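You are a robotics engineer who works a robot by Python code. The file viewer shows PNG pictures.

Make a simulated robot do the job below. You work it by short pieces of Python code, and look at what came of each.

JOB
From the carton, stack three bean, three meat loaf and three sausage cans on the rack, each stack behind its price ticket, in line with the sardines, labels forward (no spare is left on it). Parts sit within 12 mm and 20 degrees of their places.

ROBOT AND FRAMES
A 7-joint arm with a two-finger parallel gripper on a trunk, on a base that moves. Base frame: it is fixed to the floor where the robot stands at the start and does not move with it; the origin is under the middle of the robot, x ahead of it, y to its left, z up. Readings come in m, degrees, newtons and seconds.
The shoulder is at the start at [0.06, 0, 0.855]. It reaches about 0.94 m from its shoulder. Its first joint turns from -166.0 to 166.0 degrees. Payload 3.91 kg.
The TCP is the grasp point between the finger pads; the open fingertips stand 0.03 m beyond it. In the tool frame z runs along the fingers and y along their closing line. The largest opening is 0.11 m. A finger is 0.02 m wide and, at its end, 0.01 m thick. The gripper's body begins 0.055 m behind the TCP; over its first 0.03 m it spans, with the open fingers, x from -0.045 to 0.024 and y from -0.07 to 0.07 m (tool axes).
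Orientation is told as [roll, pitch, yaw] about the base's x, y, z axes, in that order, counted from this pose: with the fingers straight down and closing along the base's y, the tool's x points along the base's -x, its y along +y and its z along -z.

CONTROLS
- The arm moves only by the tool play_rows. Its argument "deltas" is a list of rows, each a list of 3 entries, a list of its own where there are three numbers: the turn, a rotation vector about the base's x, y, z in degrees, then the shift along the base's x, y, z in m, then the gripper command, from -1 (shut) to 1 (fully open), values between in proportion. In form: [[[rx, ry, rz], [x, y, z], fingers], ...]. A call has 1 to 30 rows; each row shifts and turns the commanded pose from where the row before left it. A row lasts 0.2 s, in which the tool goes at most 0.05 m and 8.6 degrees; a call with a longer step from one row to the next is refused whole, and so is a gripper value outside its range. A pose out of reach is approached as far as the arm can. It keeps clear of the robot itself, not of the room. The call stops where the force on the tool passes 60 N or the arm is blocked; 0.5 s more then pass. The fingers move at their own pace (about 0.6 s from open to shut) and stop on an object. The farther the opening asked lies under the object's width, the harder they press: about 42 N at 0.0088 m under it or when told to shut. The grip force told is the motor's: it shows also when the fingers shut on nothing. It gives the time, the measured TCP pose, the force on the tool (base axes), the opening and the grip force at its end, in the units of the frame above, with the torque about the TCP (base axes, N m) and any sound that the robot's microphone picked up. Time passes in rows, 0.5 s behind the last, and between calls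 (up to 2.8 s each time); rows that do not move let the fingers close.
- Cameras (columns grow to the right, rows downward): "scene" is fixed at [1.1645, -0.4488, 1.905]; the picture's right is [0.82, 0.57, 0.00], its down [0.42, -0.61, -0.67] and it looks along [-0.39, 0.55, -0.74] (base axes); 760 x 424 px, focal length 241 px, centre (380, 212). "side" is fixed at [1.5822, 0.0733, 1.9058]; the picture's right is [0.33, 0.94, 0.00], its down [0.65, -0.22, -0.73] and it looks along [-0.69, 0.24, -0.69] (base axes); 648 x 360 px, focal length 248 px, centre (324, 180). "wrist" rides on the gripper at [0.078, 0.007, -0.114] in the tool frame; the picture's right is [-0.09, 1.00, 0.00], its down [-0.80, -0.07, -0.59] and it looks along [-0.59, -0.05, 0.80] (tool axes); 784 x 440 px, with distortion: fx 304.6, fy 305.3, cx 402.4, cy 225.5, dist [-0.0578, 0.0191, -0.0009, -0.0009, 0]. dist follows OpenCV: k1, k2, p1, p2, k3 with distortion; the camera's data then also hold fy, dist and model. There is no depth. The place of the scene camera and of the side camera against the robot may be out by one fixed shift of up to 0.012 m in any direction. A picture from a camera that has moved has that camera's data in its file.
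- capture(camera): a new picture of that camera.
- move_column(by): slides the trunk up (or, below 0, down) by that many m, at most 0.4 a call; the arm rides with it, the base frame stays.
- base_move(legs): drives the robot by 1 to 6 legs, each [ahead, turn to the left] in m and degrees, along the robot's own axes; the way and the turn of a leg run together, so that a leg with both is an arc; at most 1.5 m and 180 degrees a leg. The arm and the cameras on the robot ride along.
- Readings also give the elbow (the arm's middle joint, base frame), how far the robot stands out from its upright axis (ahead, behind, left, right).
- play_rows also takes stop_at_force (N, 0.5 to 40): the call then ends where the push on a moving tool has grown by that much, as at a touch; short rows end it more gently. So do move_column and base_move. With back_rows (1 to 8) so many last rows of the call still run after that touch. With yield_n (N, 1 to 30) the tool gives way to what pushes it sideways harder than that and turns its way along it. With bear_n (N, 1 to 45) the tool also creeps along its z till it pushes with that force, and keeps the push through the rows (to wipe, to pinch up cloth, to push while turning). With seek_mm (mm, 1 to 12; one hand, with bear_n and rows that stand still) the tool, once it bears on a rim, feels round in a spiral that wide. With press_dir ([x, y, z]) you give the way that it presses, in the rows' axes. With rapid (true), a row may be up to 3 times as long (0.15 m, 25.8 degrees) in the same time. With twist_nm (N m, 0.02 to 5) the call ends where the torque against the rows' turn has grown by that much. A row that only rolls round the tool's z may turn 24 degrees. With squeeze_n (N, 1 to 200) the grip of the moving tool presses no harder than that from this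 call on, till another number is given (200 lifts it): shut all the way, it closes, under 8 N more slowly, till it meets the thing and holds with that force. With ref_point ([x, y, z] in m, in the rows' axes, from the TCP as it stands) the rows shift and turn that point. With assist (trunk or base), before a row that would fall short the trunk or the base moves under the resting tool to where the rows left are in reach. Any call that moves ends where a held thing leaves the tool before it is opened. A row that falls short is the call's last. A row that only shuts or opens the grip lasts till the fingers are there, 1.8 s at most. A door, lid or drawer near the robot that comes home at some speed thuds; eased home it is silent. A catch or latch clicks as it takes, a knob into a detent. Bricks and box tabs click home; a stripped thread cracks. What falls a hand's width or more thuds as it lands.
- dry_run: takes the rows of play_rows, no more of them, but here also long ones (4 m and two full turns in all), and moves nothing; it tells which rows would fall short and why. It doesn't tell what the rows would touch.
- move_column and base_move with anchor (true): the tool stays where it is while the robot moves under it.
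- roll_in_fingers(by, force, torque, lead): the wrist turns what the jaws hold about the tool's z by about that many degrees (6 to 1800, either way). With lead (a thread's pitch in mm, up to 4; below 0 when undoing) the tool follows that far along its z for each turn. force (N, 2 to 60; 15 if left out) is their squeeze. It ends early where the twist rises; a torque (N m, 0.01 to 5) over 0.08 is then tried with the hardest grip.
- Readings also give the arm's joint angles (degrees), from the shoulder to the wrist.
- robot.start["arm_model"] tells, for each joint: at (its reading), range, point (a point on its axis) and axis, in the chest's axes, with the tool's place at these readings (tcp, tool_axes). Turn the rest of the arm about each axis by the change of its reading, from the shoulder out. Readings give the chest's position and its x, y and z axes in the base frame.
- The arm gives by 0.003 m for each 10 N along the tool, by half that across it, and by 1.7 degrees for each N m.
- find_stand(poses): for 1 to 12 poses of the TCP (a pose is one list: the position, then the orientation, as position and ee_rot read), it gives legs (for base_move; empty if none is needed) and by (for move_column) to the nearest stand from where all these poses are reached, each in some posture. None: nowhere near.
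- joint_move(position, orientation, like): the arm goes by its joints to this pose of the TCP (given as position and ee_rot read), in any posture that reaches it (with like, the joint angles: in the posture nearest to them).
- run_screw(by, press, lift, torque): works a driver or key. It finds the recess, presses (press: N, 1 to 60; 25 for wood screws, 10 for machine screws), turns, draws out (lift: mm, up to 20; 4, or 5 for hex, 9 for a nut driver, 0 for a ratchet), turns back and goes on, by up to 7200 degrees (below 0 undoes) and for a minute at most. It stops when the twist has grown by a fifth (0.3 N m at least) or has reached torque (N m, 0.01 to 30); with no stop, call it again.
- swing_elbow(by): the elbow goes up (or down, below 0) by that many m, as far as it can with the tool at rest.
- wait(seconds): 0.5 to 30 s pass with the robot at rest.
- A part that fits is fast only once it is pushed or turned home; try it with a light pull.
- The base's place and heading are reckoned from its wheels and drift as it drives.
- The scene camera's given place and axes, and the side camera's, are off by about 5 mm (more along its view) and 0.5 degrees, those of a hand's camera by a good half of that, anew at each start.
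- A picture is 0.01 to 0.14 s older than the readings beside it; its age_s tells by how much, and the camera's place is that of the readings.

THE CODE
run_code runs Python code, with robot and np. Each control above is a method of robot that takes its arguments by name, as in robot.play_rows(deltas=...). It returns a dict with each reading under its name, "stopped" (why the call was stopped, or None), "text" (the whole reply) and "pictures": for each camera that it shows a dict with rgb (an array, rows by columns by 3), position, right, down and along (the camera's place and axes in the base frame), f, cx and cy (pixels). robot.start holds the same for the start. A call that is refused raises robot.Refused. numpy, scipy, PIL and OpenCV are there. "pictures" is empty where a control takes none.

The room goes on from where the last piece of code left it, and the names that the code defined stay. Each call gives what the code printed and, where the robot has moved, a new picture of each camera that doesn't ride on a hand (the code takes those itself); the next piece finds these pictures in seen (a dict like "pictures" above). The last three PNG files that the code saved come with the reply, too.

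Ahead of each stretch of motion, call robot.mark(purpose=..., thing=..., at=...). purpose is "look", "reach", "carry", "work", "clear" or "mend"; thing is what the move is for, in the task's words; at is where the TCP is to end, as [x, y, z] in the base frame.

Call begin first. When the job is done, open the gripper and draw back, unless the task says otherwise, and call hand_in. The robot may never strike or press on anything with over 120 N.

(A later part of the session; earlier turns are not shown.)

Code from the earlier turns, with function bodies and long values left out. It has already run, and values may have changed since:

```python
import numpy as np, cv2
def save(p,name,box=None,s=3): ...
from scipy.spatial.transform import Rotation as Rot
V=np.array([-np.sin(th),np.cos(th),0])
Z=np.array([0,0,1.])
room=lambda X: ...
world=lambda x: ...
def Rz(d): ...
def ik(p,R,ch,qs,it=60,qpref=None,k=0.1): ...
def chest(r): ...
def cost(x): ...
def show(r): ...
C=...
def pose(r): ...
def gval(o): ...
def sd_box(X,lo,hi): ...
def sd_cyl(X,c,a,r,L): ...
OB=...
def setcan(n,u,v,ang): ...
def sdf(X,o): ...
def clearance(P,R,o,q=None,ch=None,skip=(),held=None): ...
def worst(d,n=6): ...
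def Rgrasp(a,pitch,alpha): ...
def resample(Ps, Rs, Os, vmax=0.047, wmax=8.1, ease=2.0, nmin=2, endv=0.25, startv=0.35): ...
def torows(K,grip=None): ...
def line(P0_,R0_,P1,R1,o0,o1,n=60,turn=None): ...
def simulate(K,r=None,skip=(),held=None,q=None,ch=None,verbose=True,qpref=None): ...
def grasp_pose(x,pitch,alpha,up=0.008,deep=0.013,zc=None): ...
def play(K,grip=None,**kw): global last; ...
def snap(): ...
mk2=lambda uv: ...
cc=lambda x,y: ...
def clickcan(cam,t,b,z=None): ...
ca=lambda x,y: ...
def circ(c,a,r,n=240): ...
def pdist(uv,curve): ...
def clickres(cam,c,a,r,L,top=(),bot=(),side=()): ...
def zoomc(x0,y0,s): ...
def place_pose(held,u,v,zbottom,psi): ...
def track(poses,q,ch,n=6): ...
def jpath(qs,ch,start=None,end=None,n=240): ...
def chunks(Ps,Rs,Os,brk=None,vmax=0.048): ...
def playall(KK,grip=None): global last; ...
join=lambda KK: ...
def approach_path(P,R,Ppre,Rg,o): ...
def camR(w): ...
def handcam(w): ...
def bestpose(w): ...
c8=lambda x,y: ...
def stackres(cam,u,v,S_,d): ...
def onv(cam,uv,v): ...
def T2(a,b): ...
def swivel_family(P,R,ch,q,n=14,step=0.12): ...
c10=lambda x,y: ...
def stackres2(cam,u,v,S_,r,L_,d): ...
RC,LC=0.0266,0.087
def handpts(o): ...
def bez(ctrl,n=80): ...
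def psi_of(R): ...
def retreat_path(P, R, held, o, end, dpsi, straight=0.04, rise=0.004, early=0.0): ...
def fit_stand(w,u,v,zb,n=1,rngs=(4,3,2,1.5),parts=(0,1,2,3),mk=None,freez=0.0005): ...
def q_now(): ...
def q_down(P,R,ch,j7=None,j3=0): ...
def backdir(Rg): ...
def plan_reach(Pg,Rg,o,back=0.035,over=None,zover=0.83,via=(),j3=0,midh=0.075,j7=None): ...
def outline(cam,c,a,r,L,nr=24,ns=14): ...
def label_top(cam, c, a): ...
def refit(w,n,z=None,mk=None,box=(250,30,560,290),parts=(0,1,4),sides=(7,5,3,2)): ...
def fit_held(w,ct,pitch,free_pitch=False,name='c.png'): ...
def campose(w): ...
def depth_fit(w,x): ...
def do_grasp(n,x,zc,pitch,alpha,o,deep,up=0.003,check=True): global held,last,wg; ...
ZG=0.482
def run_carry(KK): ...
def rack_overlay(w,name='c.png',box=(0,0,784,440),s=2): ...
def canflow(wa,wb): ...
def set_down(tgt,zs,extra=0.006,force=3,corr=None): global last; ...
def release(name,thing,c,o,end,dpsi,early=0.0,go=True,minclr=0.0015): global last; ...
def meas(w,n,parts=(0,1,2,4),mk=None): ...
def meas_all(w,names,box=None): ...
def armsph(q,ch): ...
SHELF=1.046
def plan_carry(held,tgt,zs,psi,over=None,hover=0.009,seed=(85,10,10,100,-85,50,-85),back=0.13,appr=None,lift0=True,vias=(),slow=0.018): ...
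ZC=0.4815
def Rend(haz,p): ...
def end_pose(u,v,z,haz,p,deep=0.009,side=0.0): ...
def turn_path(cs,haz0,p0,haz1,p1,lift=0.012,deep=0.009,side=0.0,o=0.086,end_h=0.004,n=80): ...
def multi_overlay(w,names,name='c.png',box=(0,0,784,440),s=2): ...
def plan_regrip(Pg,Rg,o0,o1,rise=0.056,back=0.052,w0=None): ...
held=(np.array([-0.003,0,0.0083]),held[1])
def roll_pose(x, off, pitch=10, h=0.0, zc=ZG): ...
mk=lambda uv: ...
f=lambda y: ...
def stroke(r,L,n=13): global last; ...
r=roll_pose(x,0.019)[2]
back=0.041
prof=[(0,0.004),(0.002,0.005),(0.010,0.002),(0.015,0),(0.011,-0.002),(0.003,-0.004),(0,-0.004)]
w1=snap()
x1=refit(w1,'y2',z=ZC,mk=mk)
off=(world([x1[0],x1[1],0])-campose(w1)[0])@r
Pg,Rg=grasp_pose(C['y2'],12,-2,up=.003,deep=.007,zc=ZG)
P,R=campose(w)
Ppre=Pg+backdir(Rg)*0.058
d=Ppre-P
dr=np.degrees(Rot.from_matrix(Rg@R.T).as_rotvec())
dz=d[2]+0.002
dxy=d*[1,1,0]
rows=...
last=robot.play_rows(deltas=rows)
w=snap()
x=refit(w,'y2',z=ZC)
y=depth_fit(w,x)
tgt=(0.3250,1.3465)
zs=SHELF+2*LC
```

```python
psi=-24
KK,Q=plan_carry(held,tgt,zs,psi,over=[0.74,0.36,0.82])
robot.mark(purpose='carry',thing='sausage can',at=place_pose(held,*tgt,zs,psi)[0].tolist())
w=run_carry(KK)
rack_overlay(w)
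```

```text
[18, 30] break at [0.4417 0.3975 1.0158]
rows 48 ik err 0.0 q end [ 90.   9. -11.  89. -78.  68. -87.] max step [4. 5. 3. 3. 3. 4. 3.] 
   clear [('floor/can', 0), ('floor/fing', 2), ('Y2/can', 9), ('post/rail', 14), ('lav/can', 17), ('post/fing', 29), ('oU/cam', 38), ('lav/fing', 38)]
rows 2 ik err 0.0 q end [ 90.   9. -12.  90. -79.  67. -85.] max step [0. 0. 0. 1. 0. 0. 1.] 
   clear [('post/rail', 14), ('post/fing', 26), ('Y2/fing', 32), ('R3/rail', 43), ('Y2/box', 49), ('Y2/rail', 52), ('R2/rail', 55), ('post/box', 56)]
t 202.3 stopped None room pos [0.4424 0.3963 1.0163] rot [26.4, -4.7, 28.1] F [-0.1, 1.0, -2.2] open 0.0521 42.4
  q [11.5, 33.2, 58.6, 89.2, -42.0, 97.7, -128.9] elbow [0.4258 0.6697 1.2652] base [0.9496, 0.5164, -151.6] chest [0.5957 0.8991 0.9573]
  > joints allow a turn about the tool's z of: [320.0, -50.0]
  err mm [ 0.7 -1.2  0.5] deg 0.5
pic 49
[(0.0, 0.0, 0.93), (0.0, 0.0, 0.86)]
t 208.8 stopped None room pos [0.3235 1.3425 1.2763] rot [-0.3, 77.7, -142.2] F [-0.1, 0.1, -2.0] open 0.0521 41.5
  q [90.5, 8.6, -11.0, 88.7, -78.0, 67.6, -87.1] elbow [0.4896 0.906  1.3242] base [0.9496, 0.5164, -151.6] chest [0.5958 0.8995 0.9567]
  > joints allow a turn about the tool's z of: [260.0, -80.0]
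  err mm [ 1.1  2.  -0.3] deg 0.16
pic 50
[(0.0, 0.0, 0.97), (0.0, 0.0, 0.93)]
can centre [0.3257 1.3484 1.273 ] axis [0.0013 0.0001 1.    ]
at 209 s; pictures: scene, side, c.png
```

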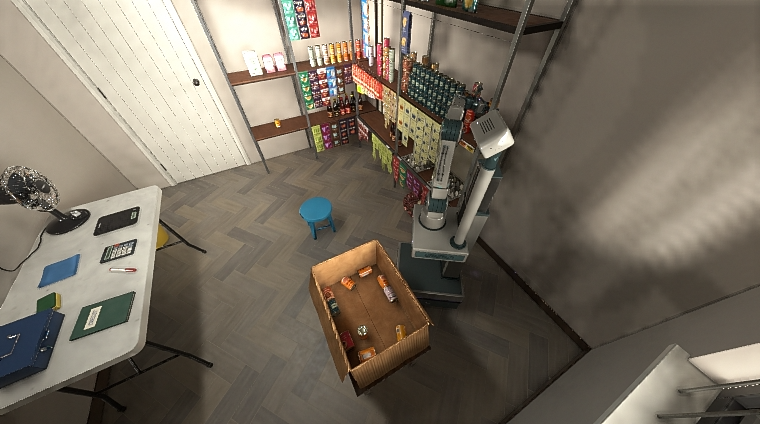

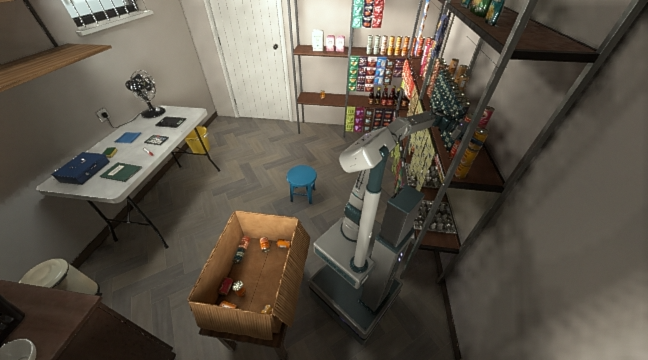

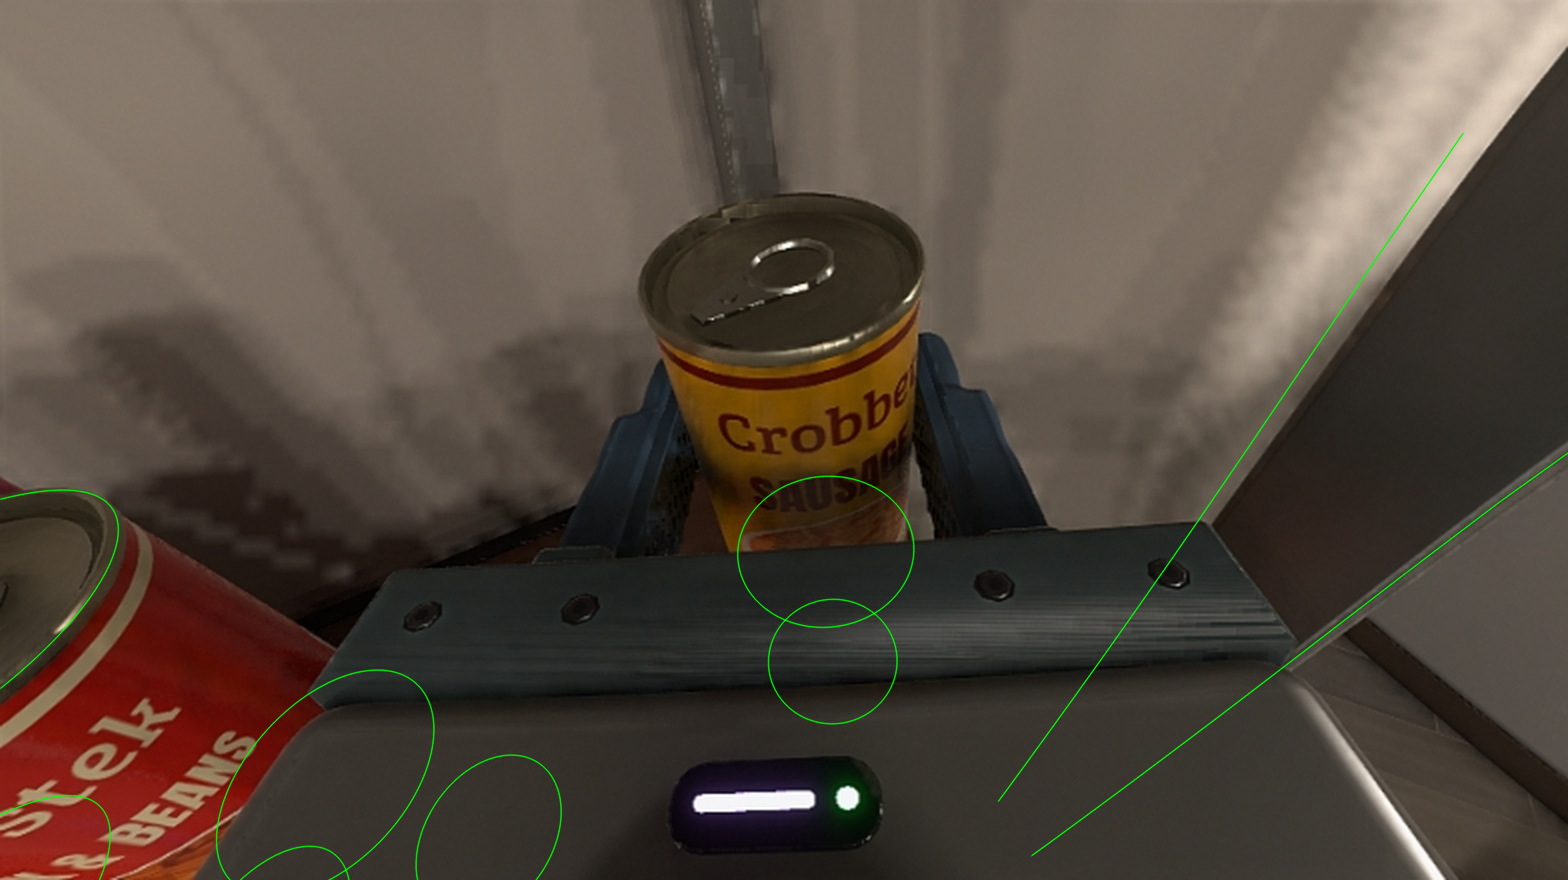

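```python
c=set_down(tgt,zs)
release('Y3','sausage can',c,0.066,[0.20,1.12,1.285],20,go=False)
```

```text
correct [-0.7444 -1.8569  0.    ] height 0.009473473455196446
t 210.3 stopped stopped in row 5: the force on the tool changed by as much as was asked; the commanded pose now lies on the row's line, as far along as the tool got room pos [0.3229 1.3389 1.2673] rot [-1.0, 77.8, -142.8] F [-1.3, -0.2, -0.7] open 0.0521 42.5
  q [90.1, 8.6, -11.1, 90.3, -78.7, 67.5, -85.3] elbow [0.4882 0.911  1.3273] base [0.9496, 0.5164, -151.6] chest [0.5954 0.8994 0.9571]
  > joints allow a turn about the tool's z of: [250.0, -80.0]
  > stopped in row 5: the force on the tool changed by as much as was asked; the commanded pose now lies on the row's line, as far along as the tool got
pic 51
can centre [0.3244 1.3454 1.2633] bottom 1.2198 axis [ 0.0025 -0.0021  1.    ] [(0.0, 0.0, 0.97), (0.0, 0.0, 0.91)] [0.04, 0.05, -0.03]
rows 11 ik err 0.0 q end [ 71.  -1.   5.  98. -78.  83. -84.] max step [3. 2. 3. 2. 0. 2. 0.] 
   clear [('Y3/fing', 6), ('post/rail', 14), ('post/fing', 22), ('Y3/rail', 29), ('Y2/fing', 32), ('Y3/box', 42), ('R3/rail', 43), ('Y2/box', 50)]
at 210 s; pictures: scene, side
```

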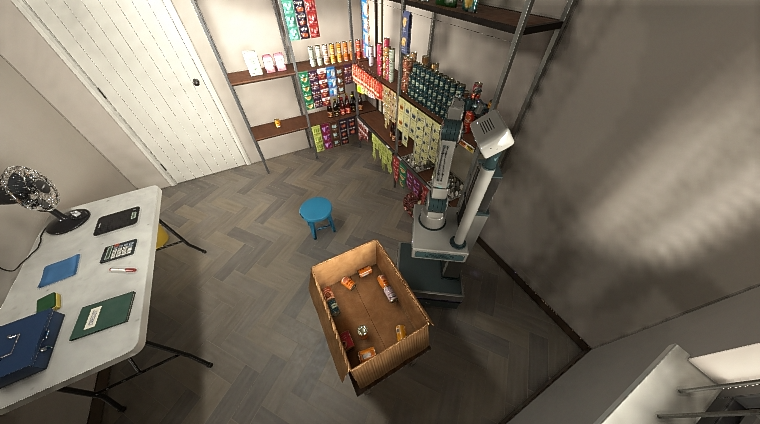

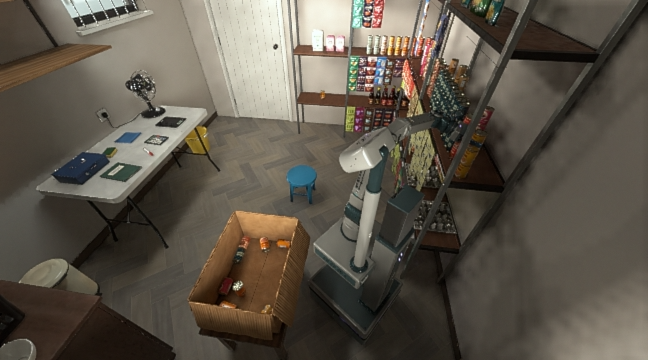

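```python
w=release('Y3','sausage can',c,0.066,[0.19,1.09,1.275],18)
meas_all(w,['Y1','Y2','Y3','R1','R2','R3'])
```

```text
rows 11 ik err 0.0 q end [ 69.   1.   8.  98. -78.  89. -81.] max step [3. 2. 3. 2. 0. 3. 1.] 
   clear [('Y3/fing', 6), ('post/rail', 14), ('post/fing', 22), ('Y3/rail', 29), ('Y2/fing', 32), ('Y3/box', 42), ('R3/rail', 43), ('Y2/box', 50)]
t 210.9 stopped None room pos [0.3229 1.339  1.2671] rot [1.3, 77.7, -140.6] F [0.4, -0.2, 0.1] open 0.066 0.0
  q [90.1, 8.6, -11.1, 90.2, -78.6, 67.6, -85.8] elbow [0.4906 0.9081 1.3276] base [0.9496, 0.5164, -151.6] chest [0.5954 0.8994 0.9572]
  > mean force: [-0.16, 0.25, 0.42]
  > joints allow a turn about the tool's z of: [250.0, -80.0]
t 213.7 stopped None room pos [0.1904 1.0836 1.2804] rot [0.6, 77.8, -123.2] F [-0.6, 0.2, 0.7] open 0.066 0.1
  q [65.4, 0.8, 4.3, 97.5, -77.8, 89.2, -81.8] elbow [0.5187 0.8554 1.3373] base [0.9496, 0.5164, -151.6] chest [0.5954 0.8994 0.9572]
  > joints allow a turn about the tool's z of: [250.0, -90.0]
  err mm [1.1 0.  1.3] deg 0.31
pic 52
Y1 [0.3217 1.3442] 0.34
Y2 [0.3256 1.3447] 0.27
Y3 [0.3255 1.3487] 0.13
R1 [0.1819 1.3458] 0.34
R2 [0.1822 1.3456] 0.22
R3 [0.1797 1.3424] 0.34
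at 214 s; pictures: scene, side, c.png, b.png, a.png
```

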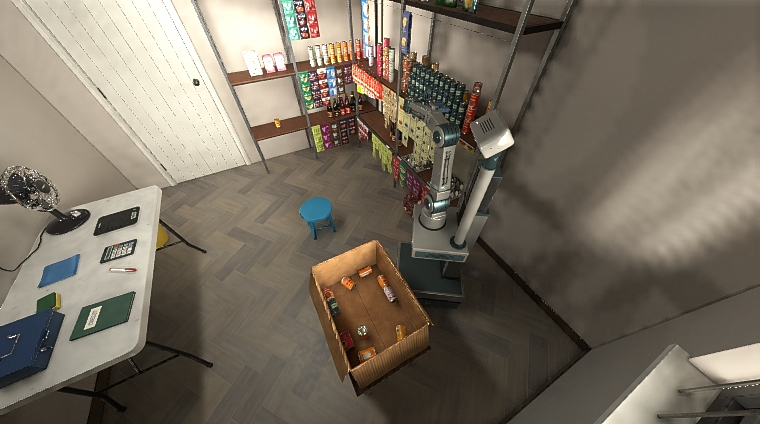

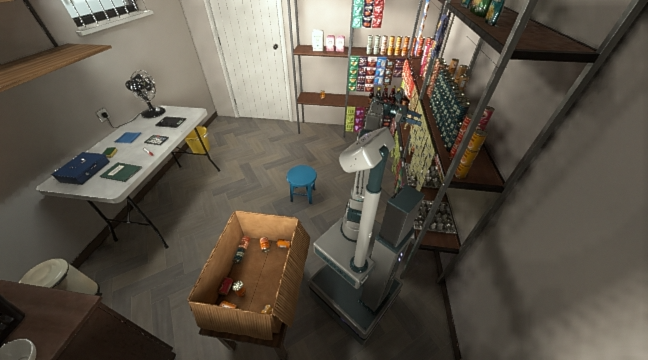

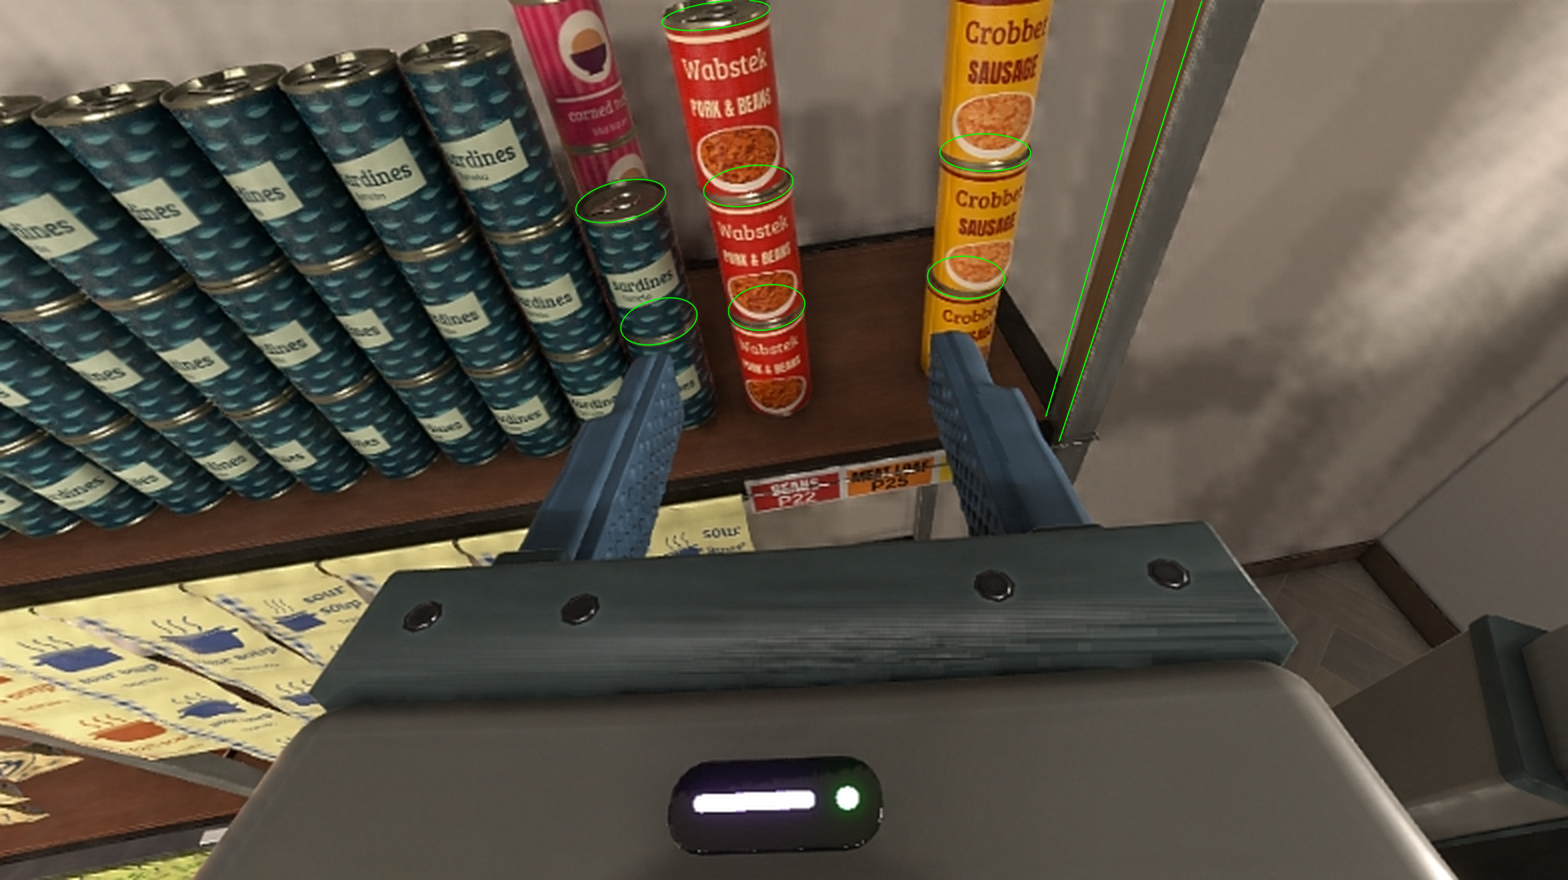

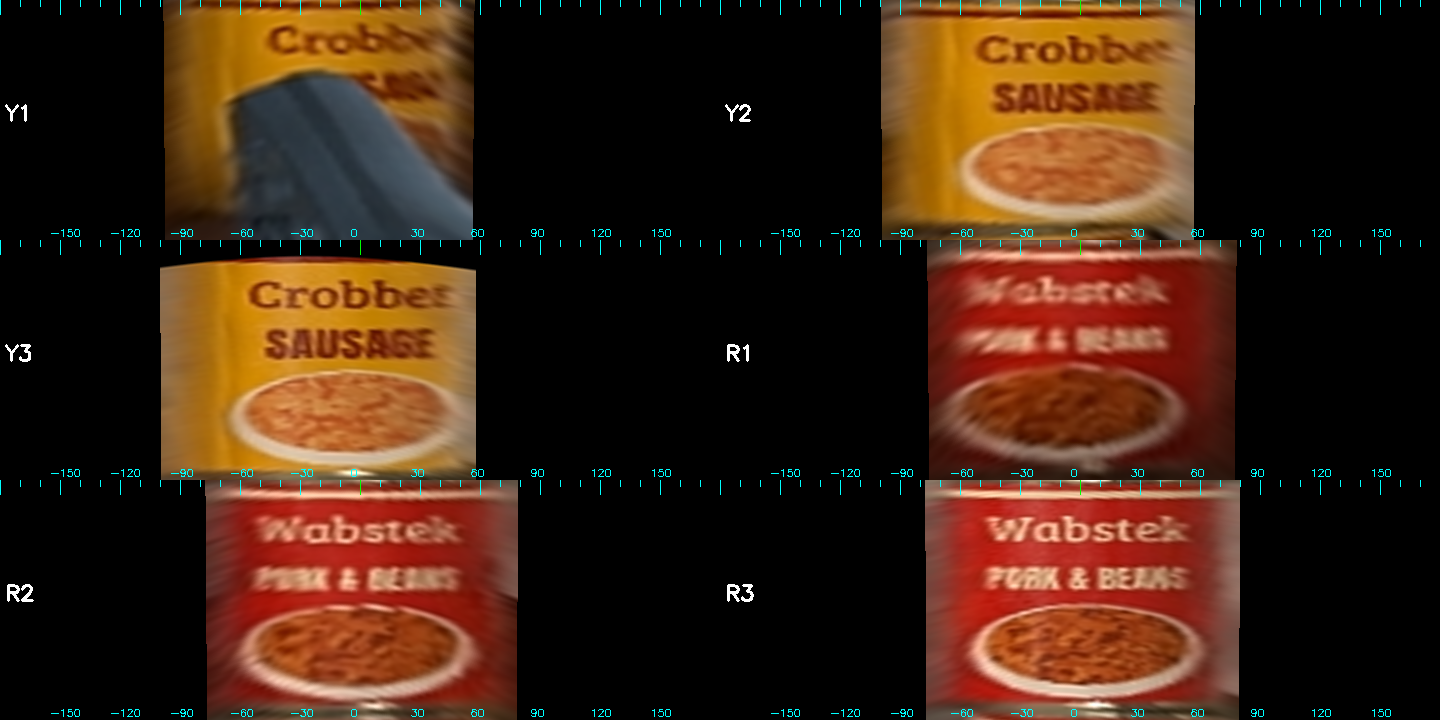

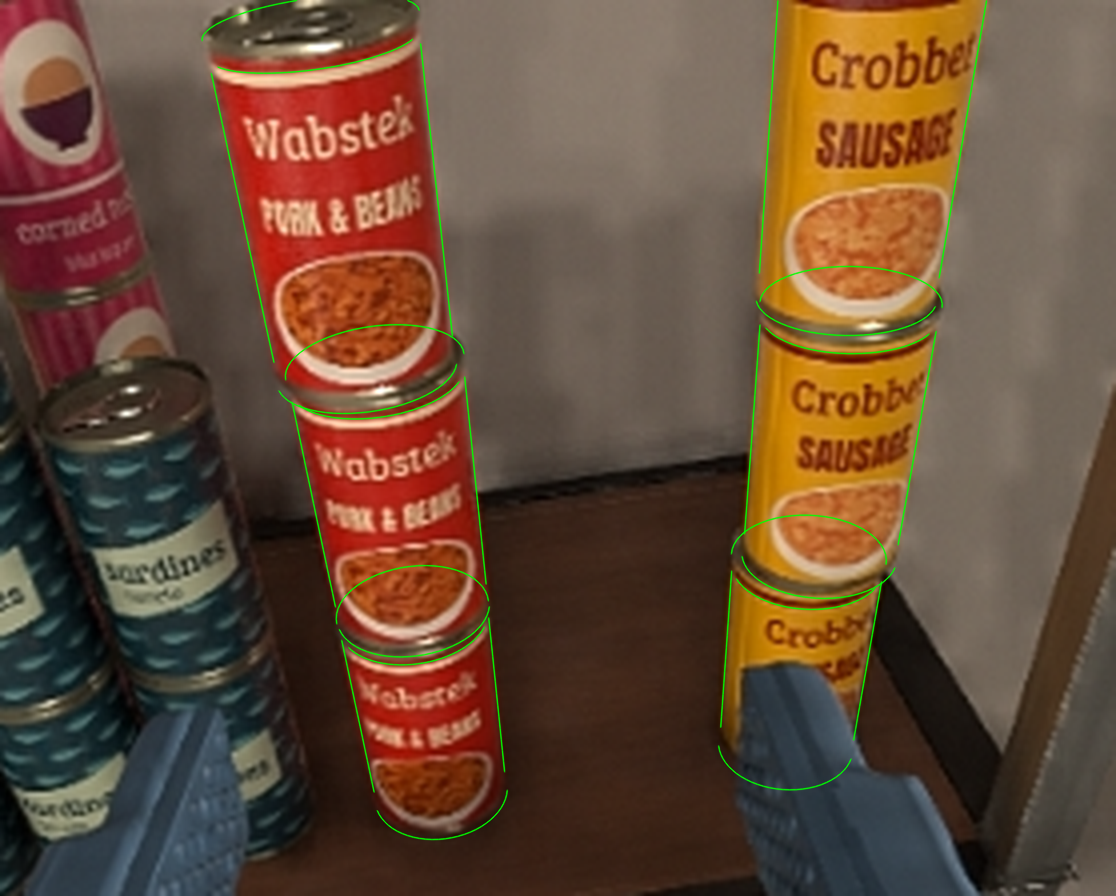

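```python
OB['Y1']=('c',np.array([0.3232,1.3470,1.0895]),Z,RC,LC)
OB['Y2']=('c',np.array([0.3257,1.3455,1.1765]),Z,RC,LC)
OB['Y3']=('c',np.array([0.3250,1.3470,1.2635]),Z,RC,LC)
OB['R2']=('c',np.array([0.1822,1.3450,1.1765]),Z,RC,LC)
Pg,Rg=grasp_pose(C['o1'],12,0,up=.003,deep=.007,zc=ZG)
for j7 in (None,):
    KK,Q=plan_reach(Pg,Rg,0.066,over=[0.60,0.29,0.83],j7=j7)
    print(Q[::4].round())
print([room(k[0]).round(3).tolist() for k in join(KK)[::3]])
h0=(np.array([-0.0027,0,0.0072]),np.array([np.cos(np.radians(12)),0,-np.sin(np.radians(12))]))
for lvl,u in ((0,0.2526),(1,0.2538)):
    Pf,Rf=place_pose(h0,u,1.3465,SHELF+lvl*LC,0)
    qf,e=ik(Pf,Rf,chest(last),np.radians((85,10,10,100,-85,50,-85)))
    for o in (0.052,0.058):
        print(lvl,o,np.degrees(qf).round(),worst(clearance(Pf,Rf,o,qf,chest(last),held=h0),10))
```

```text
[26, 10]
rows 36 ik err 0.0 q end [-24.  76.  20.  82. -64.  33. 116.] max step [5. 5. 3. 3. 3. 4. 8.] 
   clear [('o1/fing', 8), ('w-u/rail', 18), ('w-u/box', 18), ('w-u/fing', 23), ('w-u/j7', 34), ('floor/fing', 39), ('o2/fing', 40), ('w-u/arm', 42)]
rows 3 ik err 0.0 q end [-25.  81.  19.  78. -65.  32. 116.] max step [0. 2. 1. 2. 0. 1. 0.] 
   clear [('floor/fing', 4), ('o1/fing', 6), ('w-u/rail', 19), ('w-u/box', 19), ('w-u/fing', 25), ('o1/rail', 30), ('o2/fing', 33), ('w-u/arm', 34)]
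[[ 65.   1.   4.  98. -78.  89. -82.]
 [ 58.   2.  12.  97. -68.  87. -59.]
 [ 47.   3.  22.  97. -55.  85. -29.]
 [ 36.   6.  32.  97. -45.  83.   2.]
 [ 23.  12.  40.  97. -37.  79.  33.]
 [  7.  21.  45.  96. -35.  74.  65.]
 [-11.  35.  42.  95. -40.  62.  95.]
 [-18.  47.  35.  94. -48.  52. 106.]
 [-21.  64.  25.  90. -60.  38. 112.]
 [-24.  76.  20.  82. -64.  33. 116.]]
[[0.19, 1.084, 1.28], [0.151, 1.008, 1.253], [0.122, 0.878, 1.213], [0.133, 0.742, 1.174], [0.184, 0.614, 1.138], [0.266, 0.505, 1.1], [0.37, 0.418, 1.058], [0.484, 0.355, 1.001], [0.58, 0.31, 0.907], [0.6, 0.29, 0.828], [0.58, 0.278, 0.709], [0.554, 0.279, 0.586], [0.555, 0.279, 0.524]]
0 0.052 [  97.   13.   -3.  114. -109.   48.  -50.] [('shelf/can', -3), ('R1/fing', 4), ('Y1/fing', 5), ('shelf/box', 12), ('R2/can', 17), ('Y1/can', 18), ('R1/can', 18), ('Y2/can', 20), ('R2/fing', 28), ('shelf/fing', 28)]
0 0.058 [  97.   13.   -3.  114. -109.   48.  -50.] [('shelf/can', -3), ('R1/fing', 1), ('Y1/fing', 2), ('shelf/box', 12), ('R2/can', 17), ('Y1/can', 18), ('R1/can', 18), ('Y2/can', 20), ('R2/fing', 27), ('Y2/fing', 28)]
1 0.052 [ 98.   8.  -2. 106. -96.  46. -69.] [('R2/fing', 5), ('Y2/fing', 6), ('Y1/can', 16), ('Y3/can', 18), ('R2/can', 19), ('R1/can', 19), ('Y2/can', 19), ('R3/can', 21), ('R3/rail', 28), ('R2/rail', 28)]
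1 0.058 [ 98.   8.  -2. 106. -96.  46. -69.] [('R2/fing', 2), ('Y2/fing', 3), ('Y1/can', 16), ('Y3/can', 18), ('R2/can', 19), ('R1/can', 19), ('Y2/can', 19), ('R3/can', 21), ('Y3/fing', 27), ('R3/fing', 28)]
at 214 s; pictures: none, as the robot has not moved
```

```python
Pg,Rg=grasp_pose(C['o1'],14,0,up=.003,deep=.008,zc=ZG)
KK,Q=plan_reach(Pg,Rg,0.066,back=0.04,over=[0.60,0.29,0.83])
robot.mark(purpose='reach',thing='meat loaf can',at=Pg.tolist())
playall(KK)
w=snap();save(w,'a.png',None,2)
x=refit(w,'o1',z=ZC);y=depth_fit(w,x)
```

```text
[26, 10]
rows 36 ik err 0.0 q end [-24.  75.  20.  83. -68.  34. 120.] max step [5. 4. 3. 3. 3. 4. 8.] 
   clear [('o1/fing', 11), ('w-u/rail', 20), ('w-u/box', 21), ('w-u/fing', 23), ('w-u/j7', 38), ('o2/fing', 40), ('floor/fing', 44), ('w-u/arm', 50)]
rows 3 ik err 0.0 q end [-25.  80.  18.  79. -69.  32. 120.] max step [1. 3. 1. 2. 1. 1. 0.] 
   clear [('floor/fing', 4), ('o1/fing', 6), ('w-u/rail', 22), ('w-u/box', 22), ('w-u/fing', 24), ('o1/rail', 29), ('o2/fing', 32), ('w-u/j7', 40)]
t 221.9 stopped None room pos [0.5535 0.2785 0.5289] rot [0.1, -14.2, 178.4] F [0.5, 0.1, 0.1] open 0.066 0.0
  q [-23.4, 75.6, 20.7, 83.2, -69.4, 34.2, 120.4] elbow [0.5074 0.4781 1.019 ] base [0.9496, 0.5164, -151.6] chest [0.5966 0.8983 0.9587]
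  > joints allow a turn about the tool's z of: [140.0, -290.0]
  err mm [-1.8 -0.5 -0.9] deg 0.39
pic 53
o1 was [ 0.5509  0.2768 26.5478] now [ 0.5461  0.2778 26.5584] 0.29
free z [ 0.5455  0.2775 26.6473  0.4811] 0.45
at 222 s; pictures: scene, side, a.png, c.png
```

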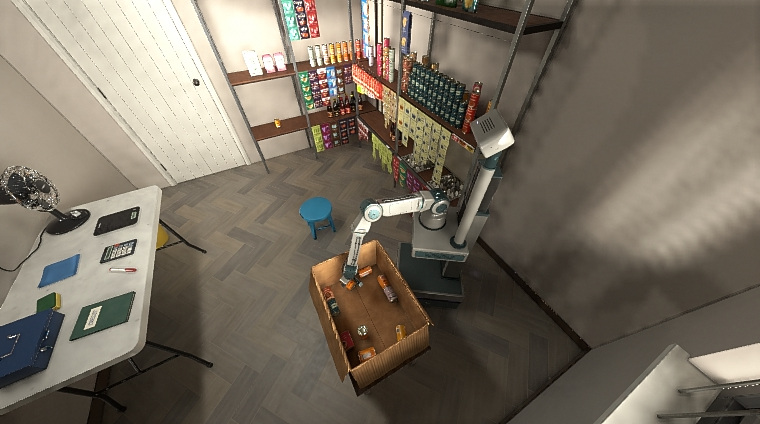

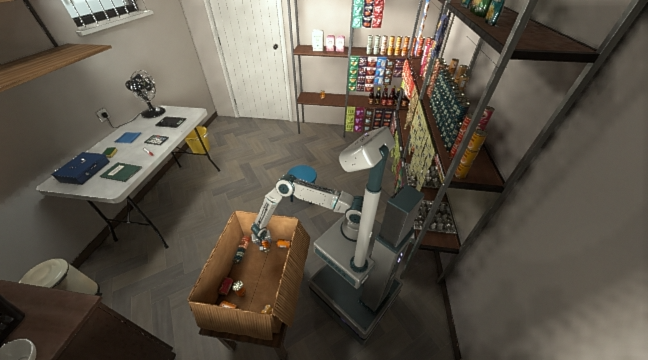

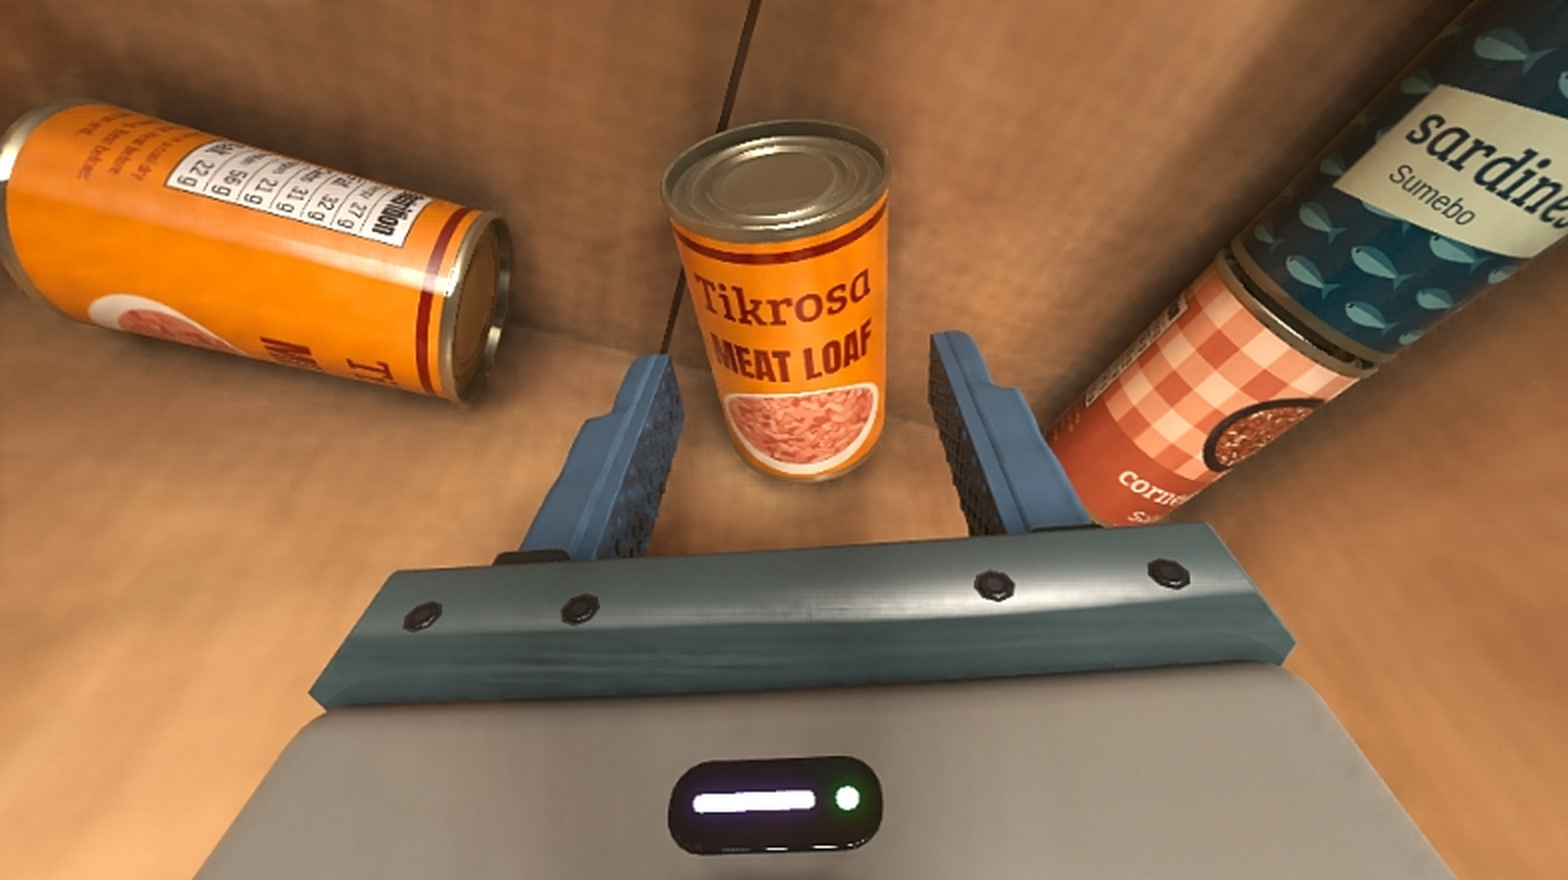

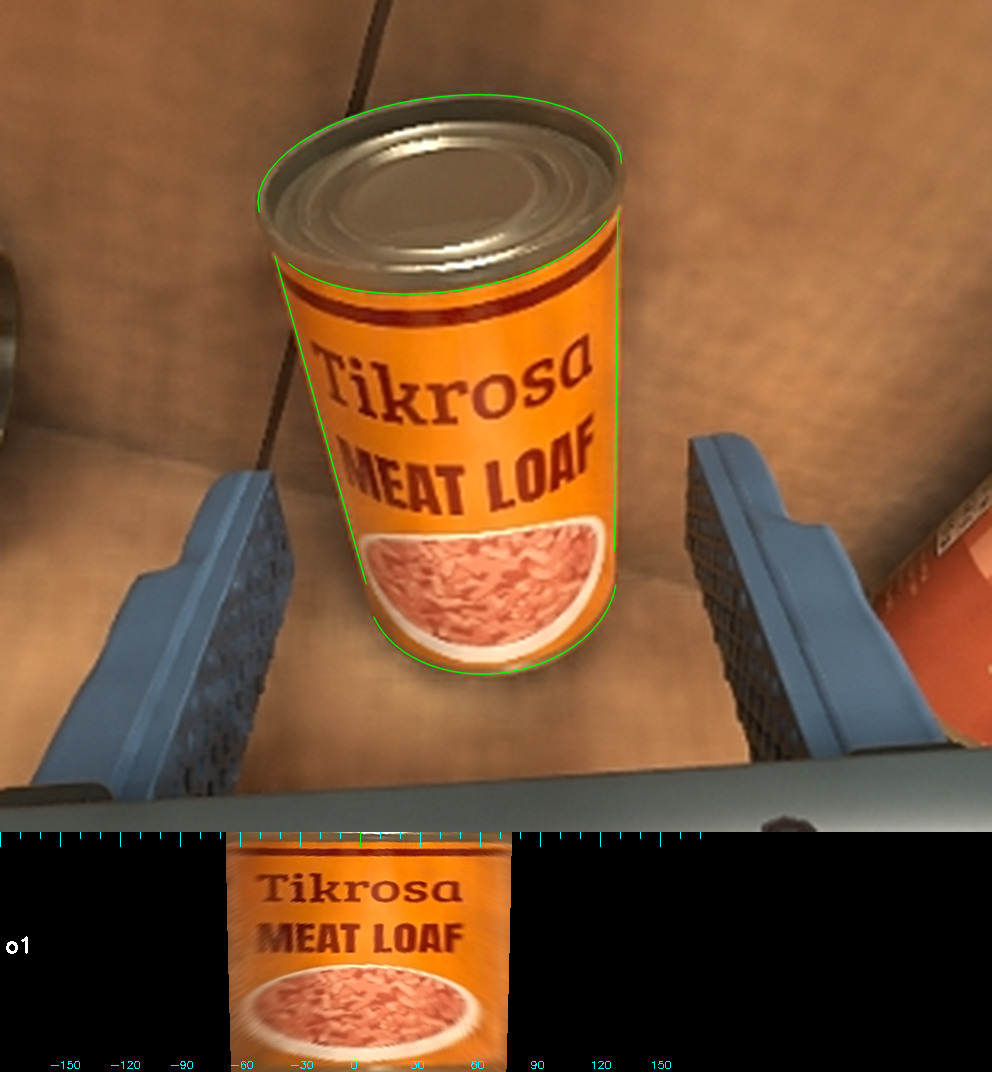

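```python
do_grasp('o1',y[:3],(y[3]+ZG)/2,14,0,0.066,0.008,up=0.004)
tgt=(0.2527,1.3455);zs=SHELF
KK,Q=plan_carry(held,tgt,zs,0,over=[0.59,0.30,0.82],back=0.15)
print(Q[::4].round())
print([room(k[0]).round(3).tolist() for k in join(KK)[::2]])
```

```text
rows 5 ik err 0.0 q end [-24.  81.  19.  79. -71.  32. 121.] max step [0. 2. 0. 1. 0. 1. 0.] 
   clear [('floor/fing', 4), ('o1/fing', 5), ('w-u/rail', 17), ('w-u/box', 17), ('w-u/fing', 20), ('o1/rail', 29), ('o2/fing', 31), ('w-u/j7', 35)]
t 223.3 stopped None room pos [0.5517 0.2811 0.4877] rot [0.2, -14.1, 178.9] F [0.4, 0.2, -1.0] open 0.066 0.1
  q [-24.8, 80.7, 18.5, 79.2, -70.5, 31.8, 121.1] elbow [0.5144 0.4719 0.9834] base [0.9496, 0.5164, -151.6] chest [0.5965 0.8984 0.9586]
  > joints allow a turn about the tool's z of: [140.0, -290.0]
t 224.2 stopped None room pos [0.5524 0.2799 0.4881] rot [0.1, -14.1, 178.9] F [-1.0, -0.1, 0.0] open 0.0523 42.1
  q [-24.8, 80.7, 18.6, 79.2, -70.4, 32.0, 120.9] elbow [0.5144 0.4719 0.9834] base [0.9496, 0.5164, -151.6] chest [0.5965 0.8984 0.9586]
  > mean force: [0.23, -0.03, 0.24]
  > joints allow a turn about the tool's z of: [140.0, -290.0]
pic 54
held [-0.0051 -0.0003  0.0088 14.0523] before [-0.0042  0.001   0.0083] 0.44
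[11, 30] break at [0.5752 0.3214 0.8705]
rows 41 ik err 0.0 q end [  80.   13.  -22.  113. -102.   42.  -54.] max step [4. 5. 4. 4. 4. 5. 8.] 
   clear [('w-u/can', -2), ('floor/can', -1), ('floor/fing', 3), ('R1/fing', 5), ('Y1/fing', 5), ('shelf/can', 6), ('R2/fing', 17), ('R2/can', 17)]
rows 2 ik err 0.0 q end [  80.   13.  -22.  113. -104.   43.  -52.] max step [0. 0. 0. 0. 1. 0. 1.] 
   clear [('R1/fing', 2), ('Y1/fing', 2), ('R2/fing', 17), ('shelf/box', 17), ('Y2/fing', 18), ('R2/rail', 28), ('R1/rail', 28), ('Y2/rail', 29)]
[[ -25.   81.   19.   79.  -70.   32.  121.]
 [ -21.   67.   23.   90.  -66.   36.  118.]
 [ -17.   48.   34.   97.  -53.   49.  111.]
 [ -10.   33.   41.  102.  -46.   60.   97.]
 [   6.   17.   43.  111.  -45.   70.   67.]
 [  21.    6.   37.  119.  -49.   76.   34.]
 [  34.   -2.   26.  126.  -58.   80.    1.]
 [  47.   -6.   11.  130.  -70.   79.  -30.]
 [  62.   -5.   -5.  129.  -85.   71.  -54.]
 [  73.    4.  -18.  120.  -97.   53.  -57.]
 [  79.   12.  -22.  113. -102.   43.  -54.]]
[[0.552, 0.28, 0.488], [0.553, 0.28, 0.519], [0.552, 0.28, 0.596], [0.569, 0.279, 0.685], [0.588, 0.288, 0.773], [0.583, 0.312, 0.851], [0.564, 0.332, 0.889], [0.508, 0.375, 0.94], [0.438, 0.429, 0.977], [0.371, 0.491, 1.004], [0.312, 0.563, 1.028], [0.265, 0.644, 1.049], [0.233, 0.731, 1.068], [0.217, 0.824, 1.085], [0.216, 0.918, 1.1], [0.227, 1.013, 1.112], [0.243, 1.107, 1.12], [0.253, 1.195, 1.121], [0.253, 1.258, 1.117], [0.253, 1.303, 1.11], [0.253, 1.334, 1.106]]
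at 224 s; pictures: scene, side, c.png
```

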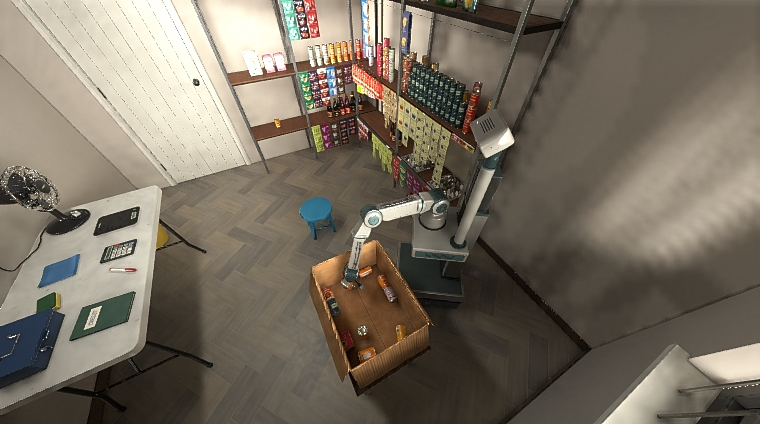

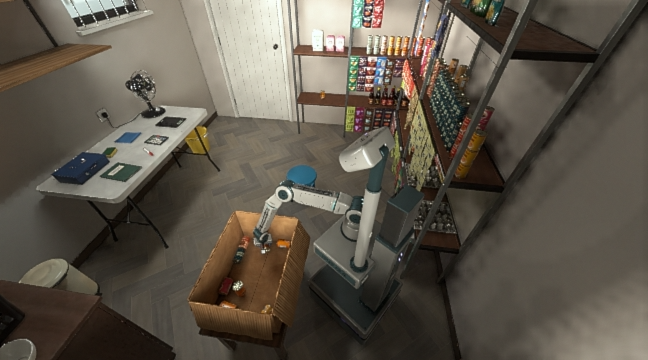

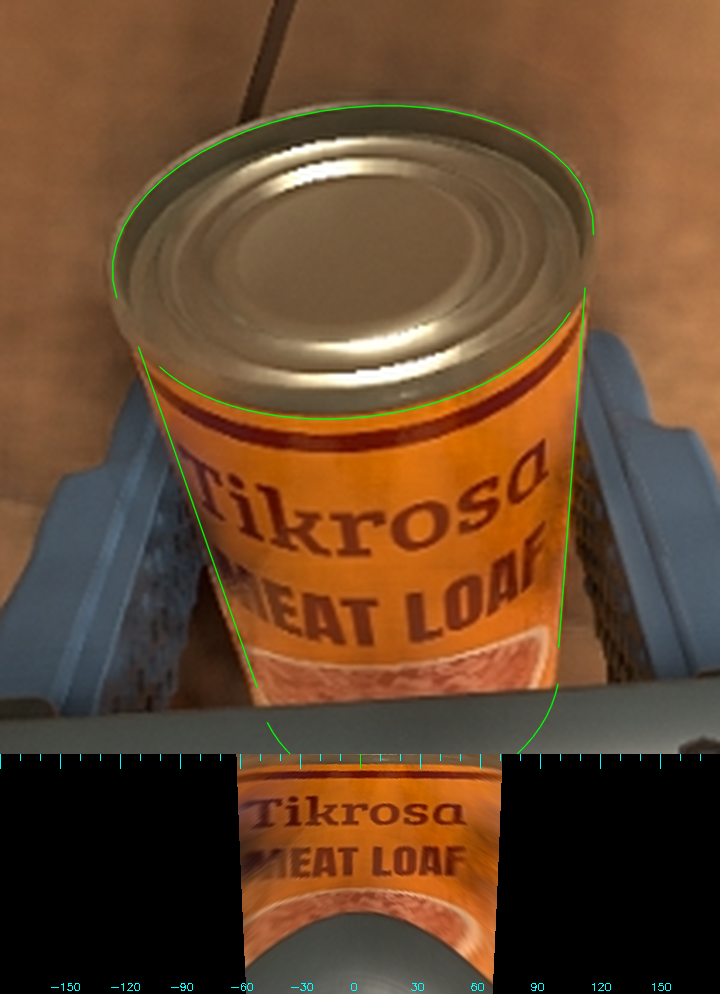

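```python
def plan_carry2(held,tgt,zs,psi,over,away=(0,0,0),hover=0.009,stop=0.085,seed=(85,10,0,100,-90,50,-70),back=0.17,vias=()):
    ch=chest(last);P,R=pose(last);qn=q_now();b=backdir(R);aw=world(away)
    lift=track([(P+b*0.04+aw*0.4,R),(P+b*0.11+aw,R),(world(over),R)],qn,ch)
    Pf,Rf=place_pose(held,*tgt,zs+hover,psi);d=Rz(psi)@V
    qf,e=ik(Pf,Rf,ch,np.radians(seed));assert e<1e-3
    Pe=Pf-d*stop+Z*0.008
    outs=track([(Pe,Rf),(Pf-d*back+Z*0.014,Rf)],qf,ch)
    Ps,Rs,t=jpath([qn]+lift+list(vias)+outs[::-1],ch,(P,R),(Pe,Rf),n=400)
    dd=np.linalg.norm(np.diff(Ps,axis=0),axis=1);dist=np.r_[np.cumsum(dd[::-1])[::-1],0];d0=np.r_[0,np.cumsum(dd)]
    vm=np.minimum(np.interp(dist,[0.0,0.12],[0.025,0.048]),np.interp(d0,[0,0.1],[0.025,0.048]))
    KK=chunks(Ps,Rs,np.full(len(Ps),0.052),brk=int(np.argmax(Ps[:,2]>over[2])),vmax=vm);print([len(k)-1 for k in KK],'break at',room(KK[0][-1][0]))
    Q=simulate(join(KK),held=held)
    simulate(resample(*line(Pe,Rf,Pf,Rf,0.052,0.052),vmax=0.015),q=np.radians(Q[-1]),held=held)
    return KK,Q
KK,Q=plan_carry2(held,tgt,zs,0,over=[0.60,0.30,0.82],away=(0.025,0.005,0))
print([room(k[0]).round(3).tolist() for k in join(KK)[:6]])
robot.mark(purpose='carry',thing='meat loaf can',at=place_pose(held,*tgt,zs,0)[0].tolist())
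w=run_carry(KK)
rack_overlay(w)
```

```text
[10, 28] break at [0.6004 0.2995 0.8181]
rows 38 ik err 0.0 q end [ 73.   4. -17. 121. -97.  53. -56.] max step [4. 5. 4. 4. 4. 5. 8.] 
   clear [('w-u/can', -1), ('floor/can', -1), ('floor/fing', 3), ('shelf/can', 14), ('w-u/rail', 19), ('w-u/box', 19), ('w-u/fing', 24), ('w-u/j7', 37)]
rows 8 ik err 0.0 q end [  80.   13.  -22.  113. -102.   43.  -54.] max step [1. 1. 1. 2. 1. 2. 0.] 
   clear [('R1/fing', 5), ('Y1/fing', 5), ('shelf/can', 6), ('R2/fing', 17), ('R2/can', 17), ('R1/can', 17), ('Y1/can', 18), ('Y2/fing', 18)]
[[0.552, 0.28, 0.488], [0.555, 0.28, 0.496], [0.56, 0.281, 0.517], [0.567, 0.283, 0.549], [0.575, 0.285, 0.588], [0.585, 0.285, 0.631]]
t 226.7 stopped None room pos [0.6017 0.3003 0.8179] rot [0.0, -14.0, 178.8] F [0.0, -0.4, -2.0] open 0.0523 42.4
  q [-16.1, 43.1, 38.1, 97.9, -50.3, 53.9, 108.4] elbow [0.5009 0.5749 1.2145] base [0.9496, 0.5164, -151.6] chest [0.5972 0.8987 0.957 ]
  > joints allow a turn about the tool's z of: [150.0, -290.0]
  err mm [ 1.3  0.8 -0.2] deg 0.18
pic 55
[(0.0, 0.0, 0.98), (0.0, 0.0, 0.99)]
t 232.9 stopped None room pos [0.2528 1.2543 1.1147] rot [1.3, 76.0, -116.6] F [0.1, 0.6, -1.0] open 0.0523 41.6
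  q [67.1, 4.2, -23.6, 120.9, -96.8, 52.9, -57.2] elbow [0.5056 0.8741 1.3327] base [0.9496, 0.5164, -151.6] chest [0.596  0.8994 0.9562]
  > joints allow a turn about the tool's z of: [220.0, -110.0]
  err mm [0.1 1.1 1.2] deg 0.33
pic 56
[(0.0, 0.5, 0.94), (0.0, 0.5, 0.93)]
can centre [0.2519 1.2621 1.1082] axis [-0.0057  0.0007  1.    ]
at 233 s; pictures: scene, side, c.png
```

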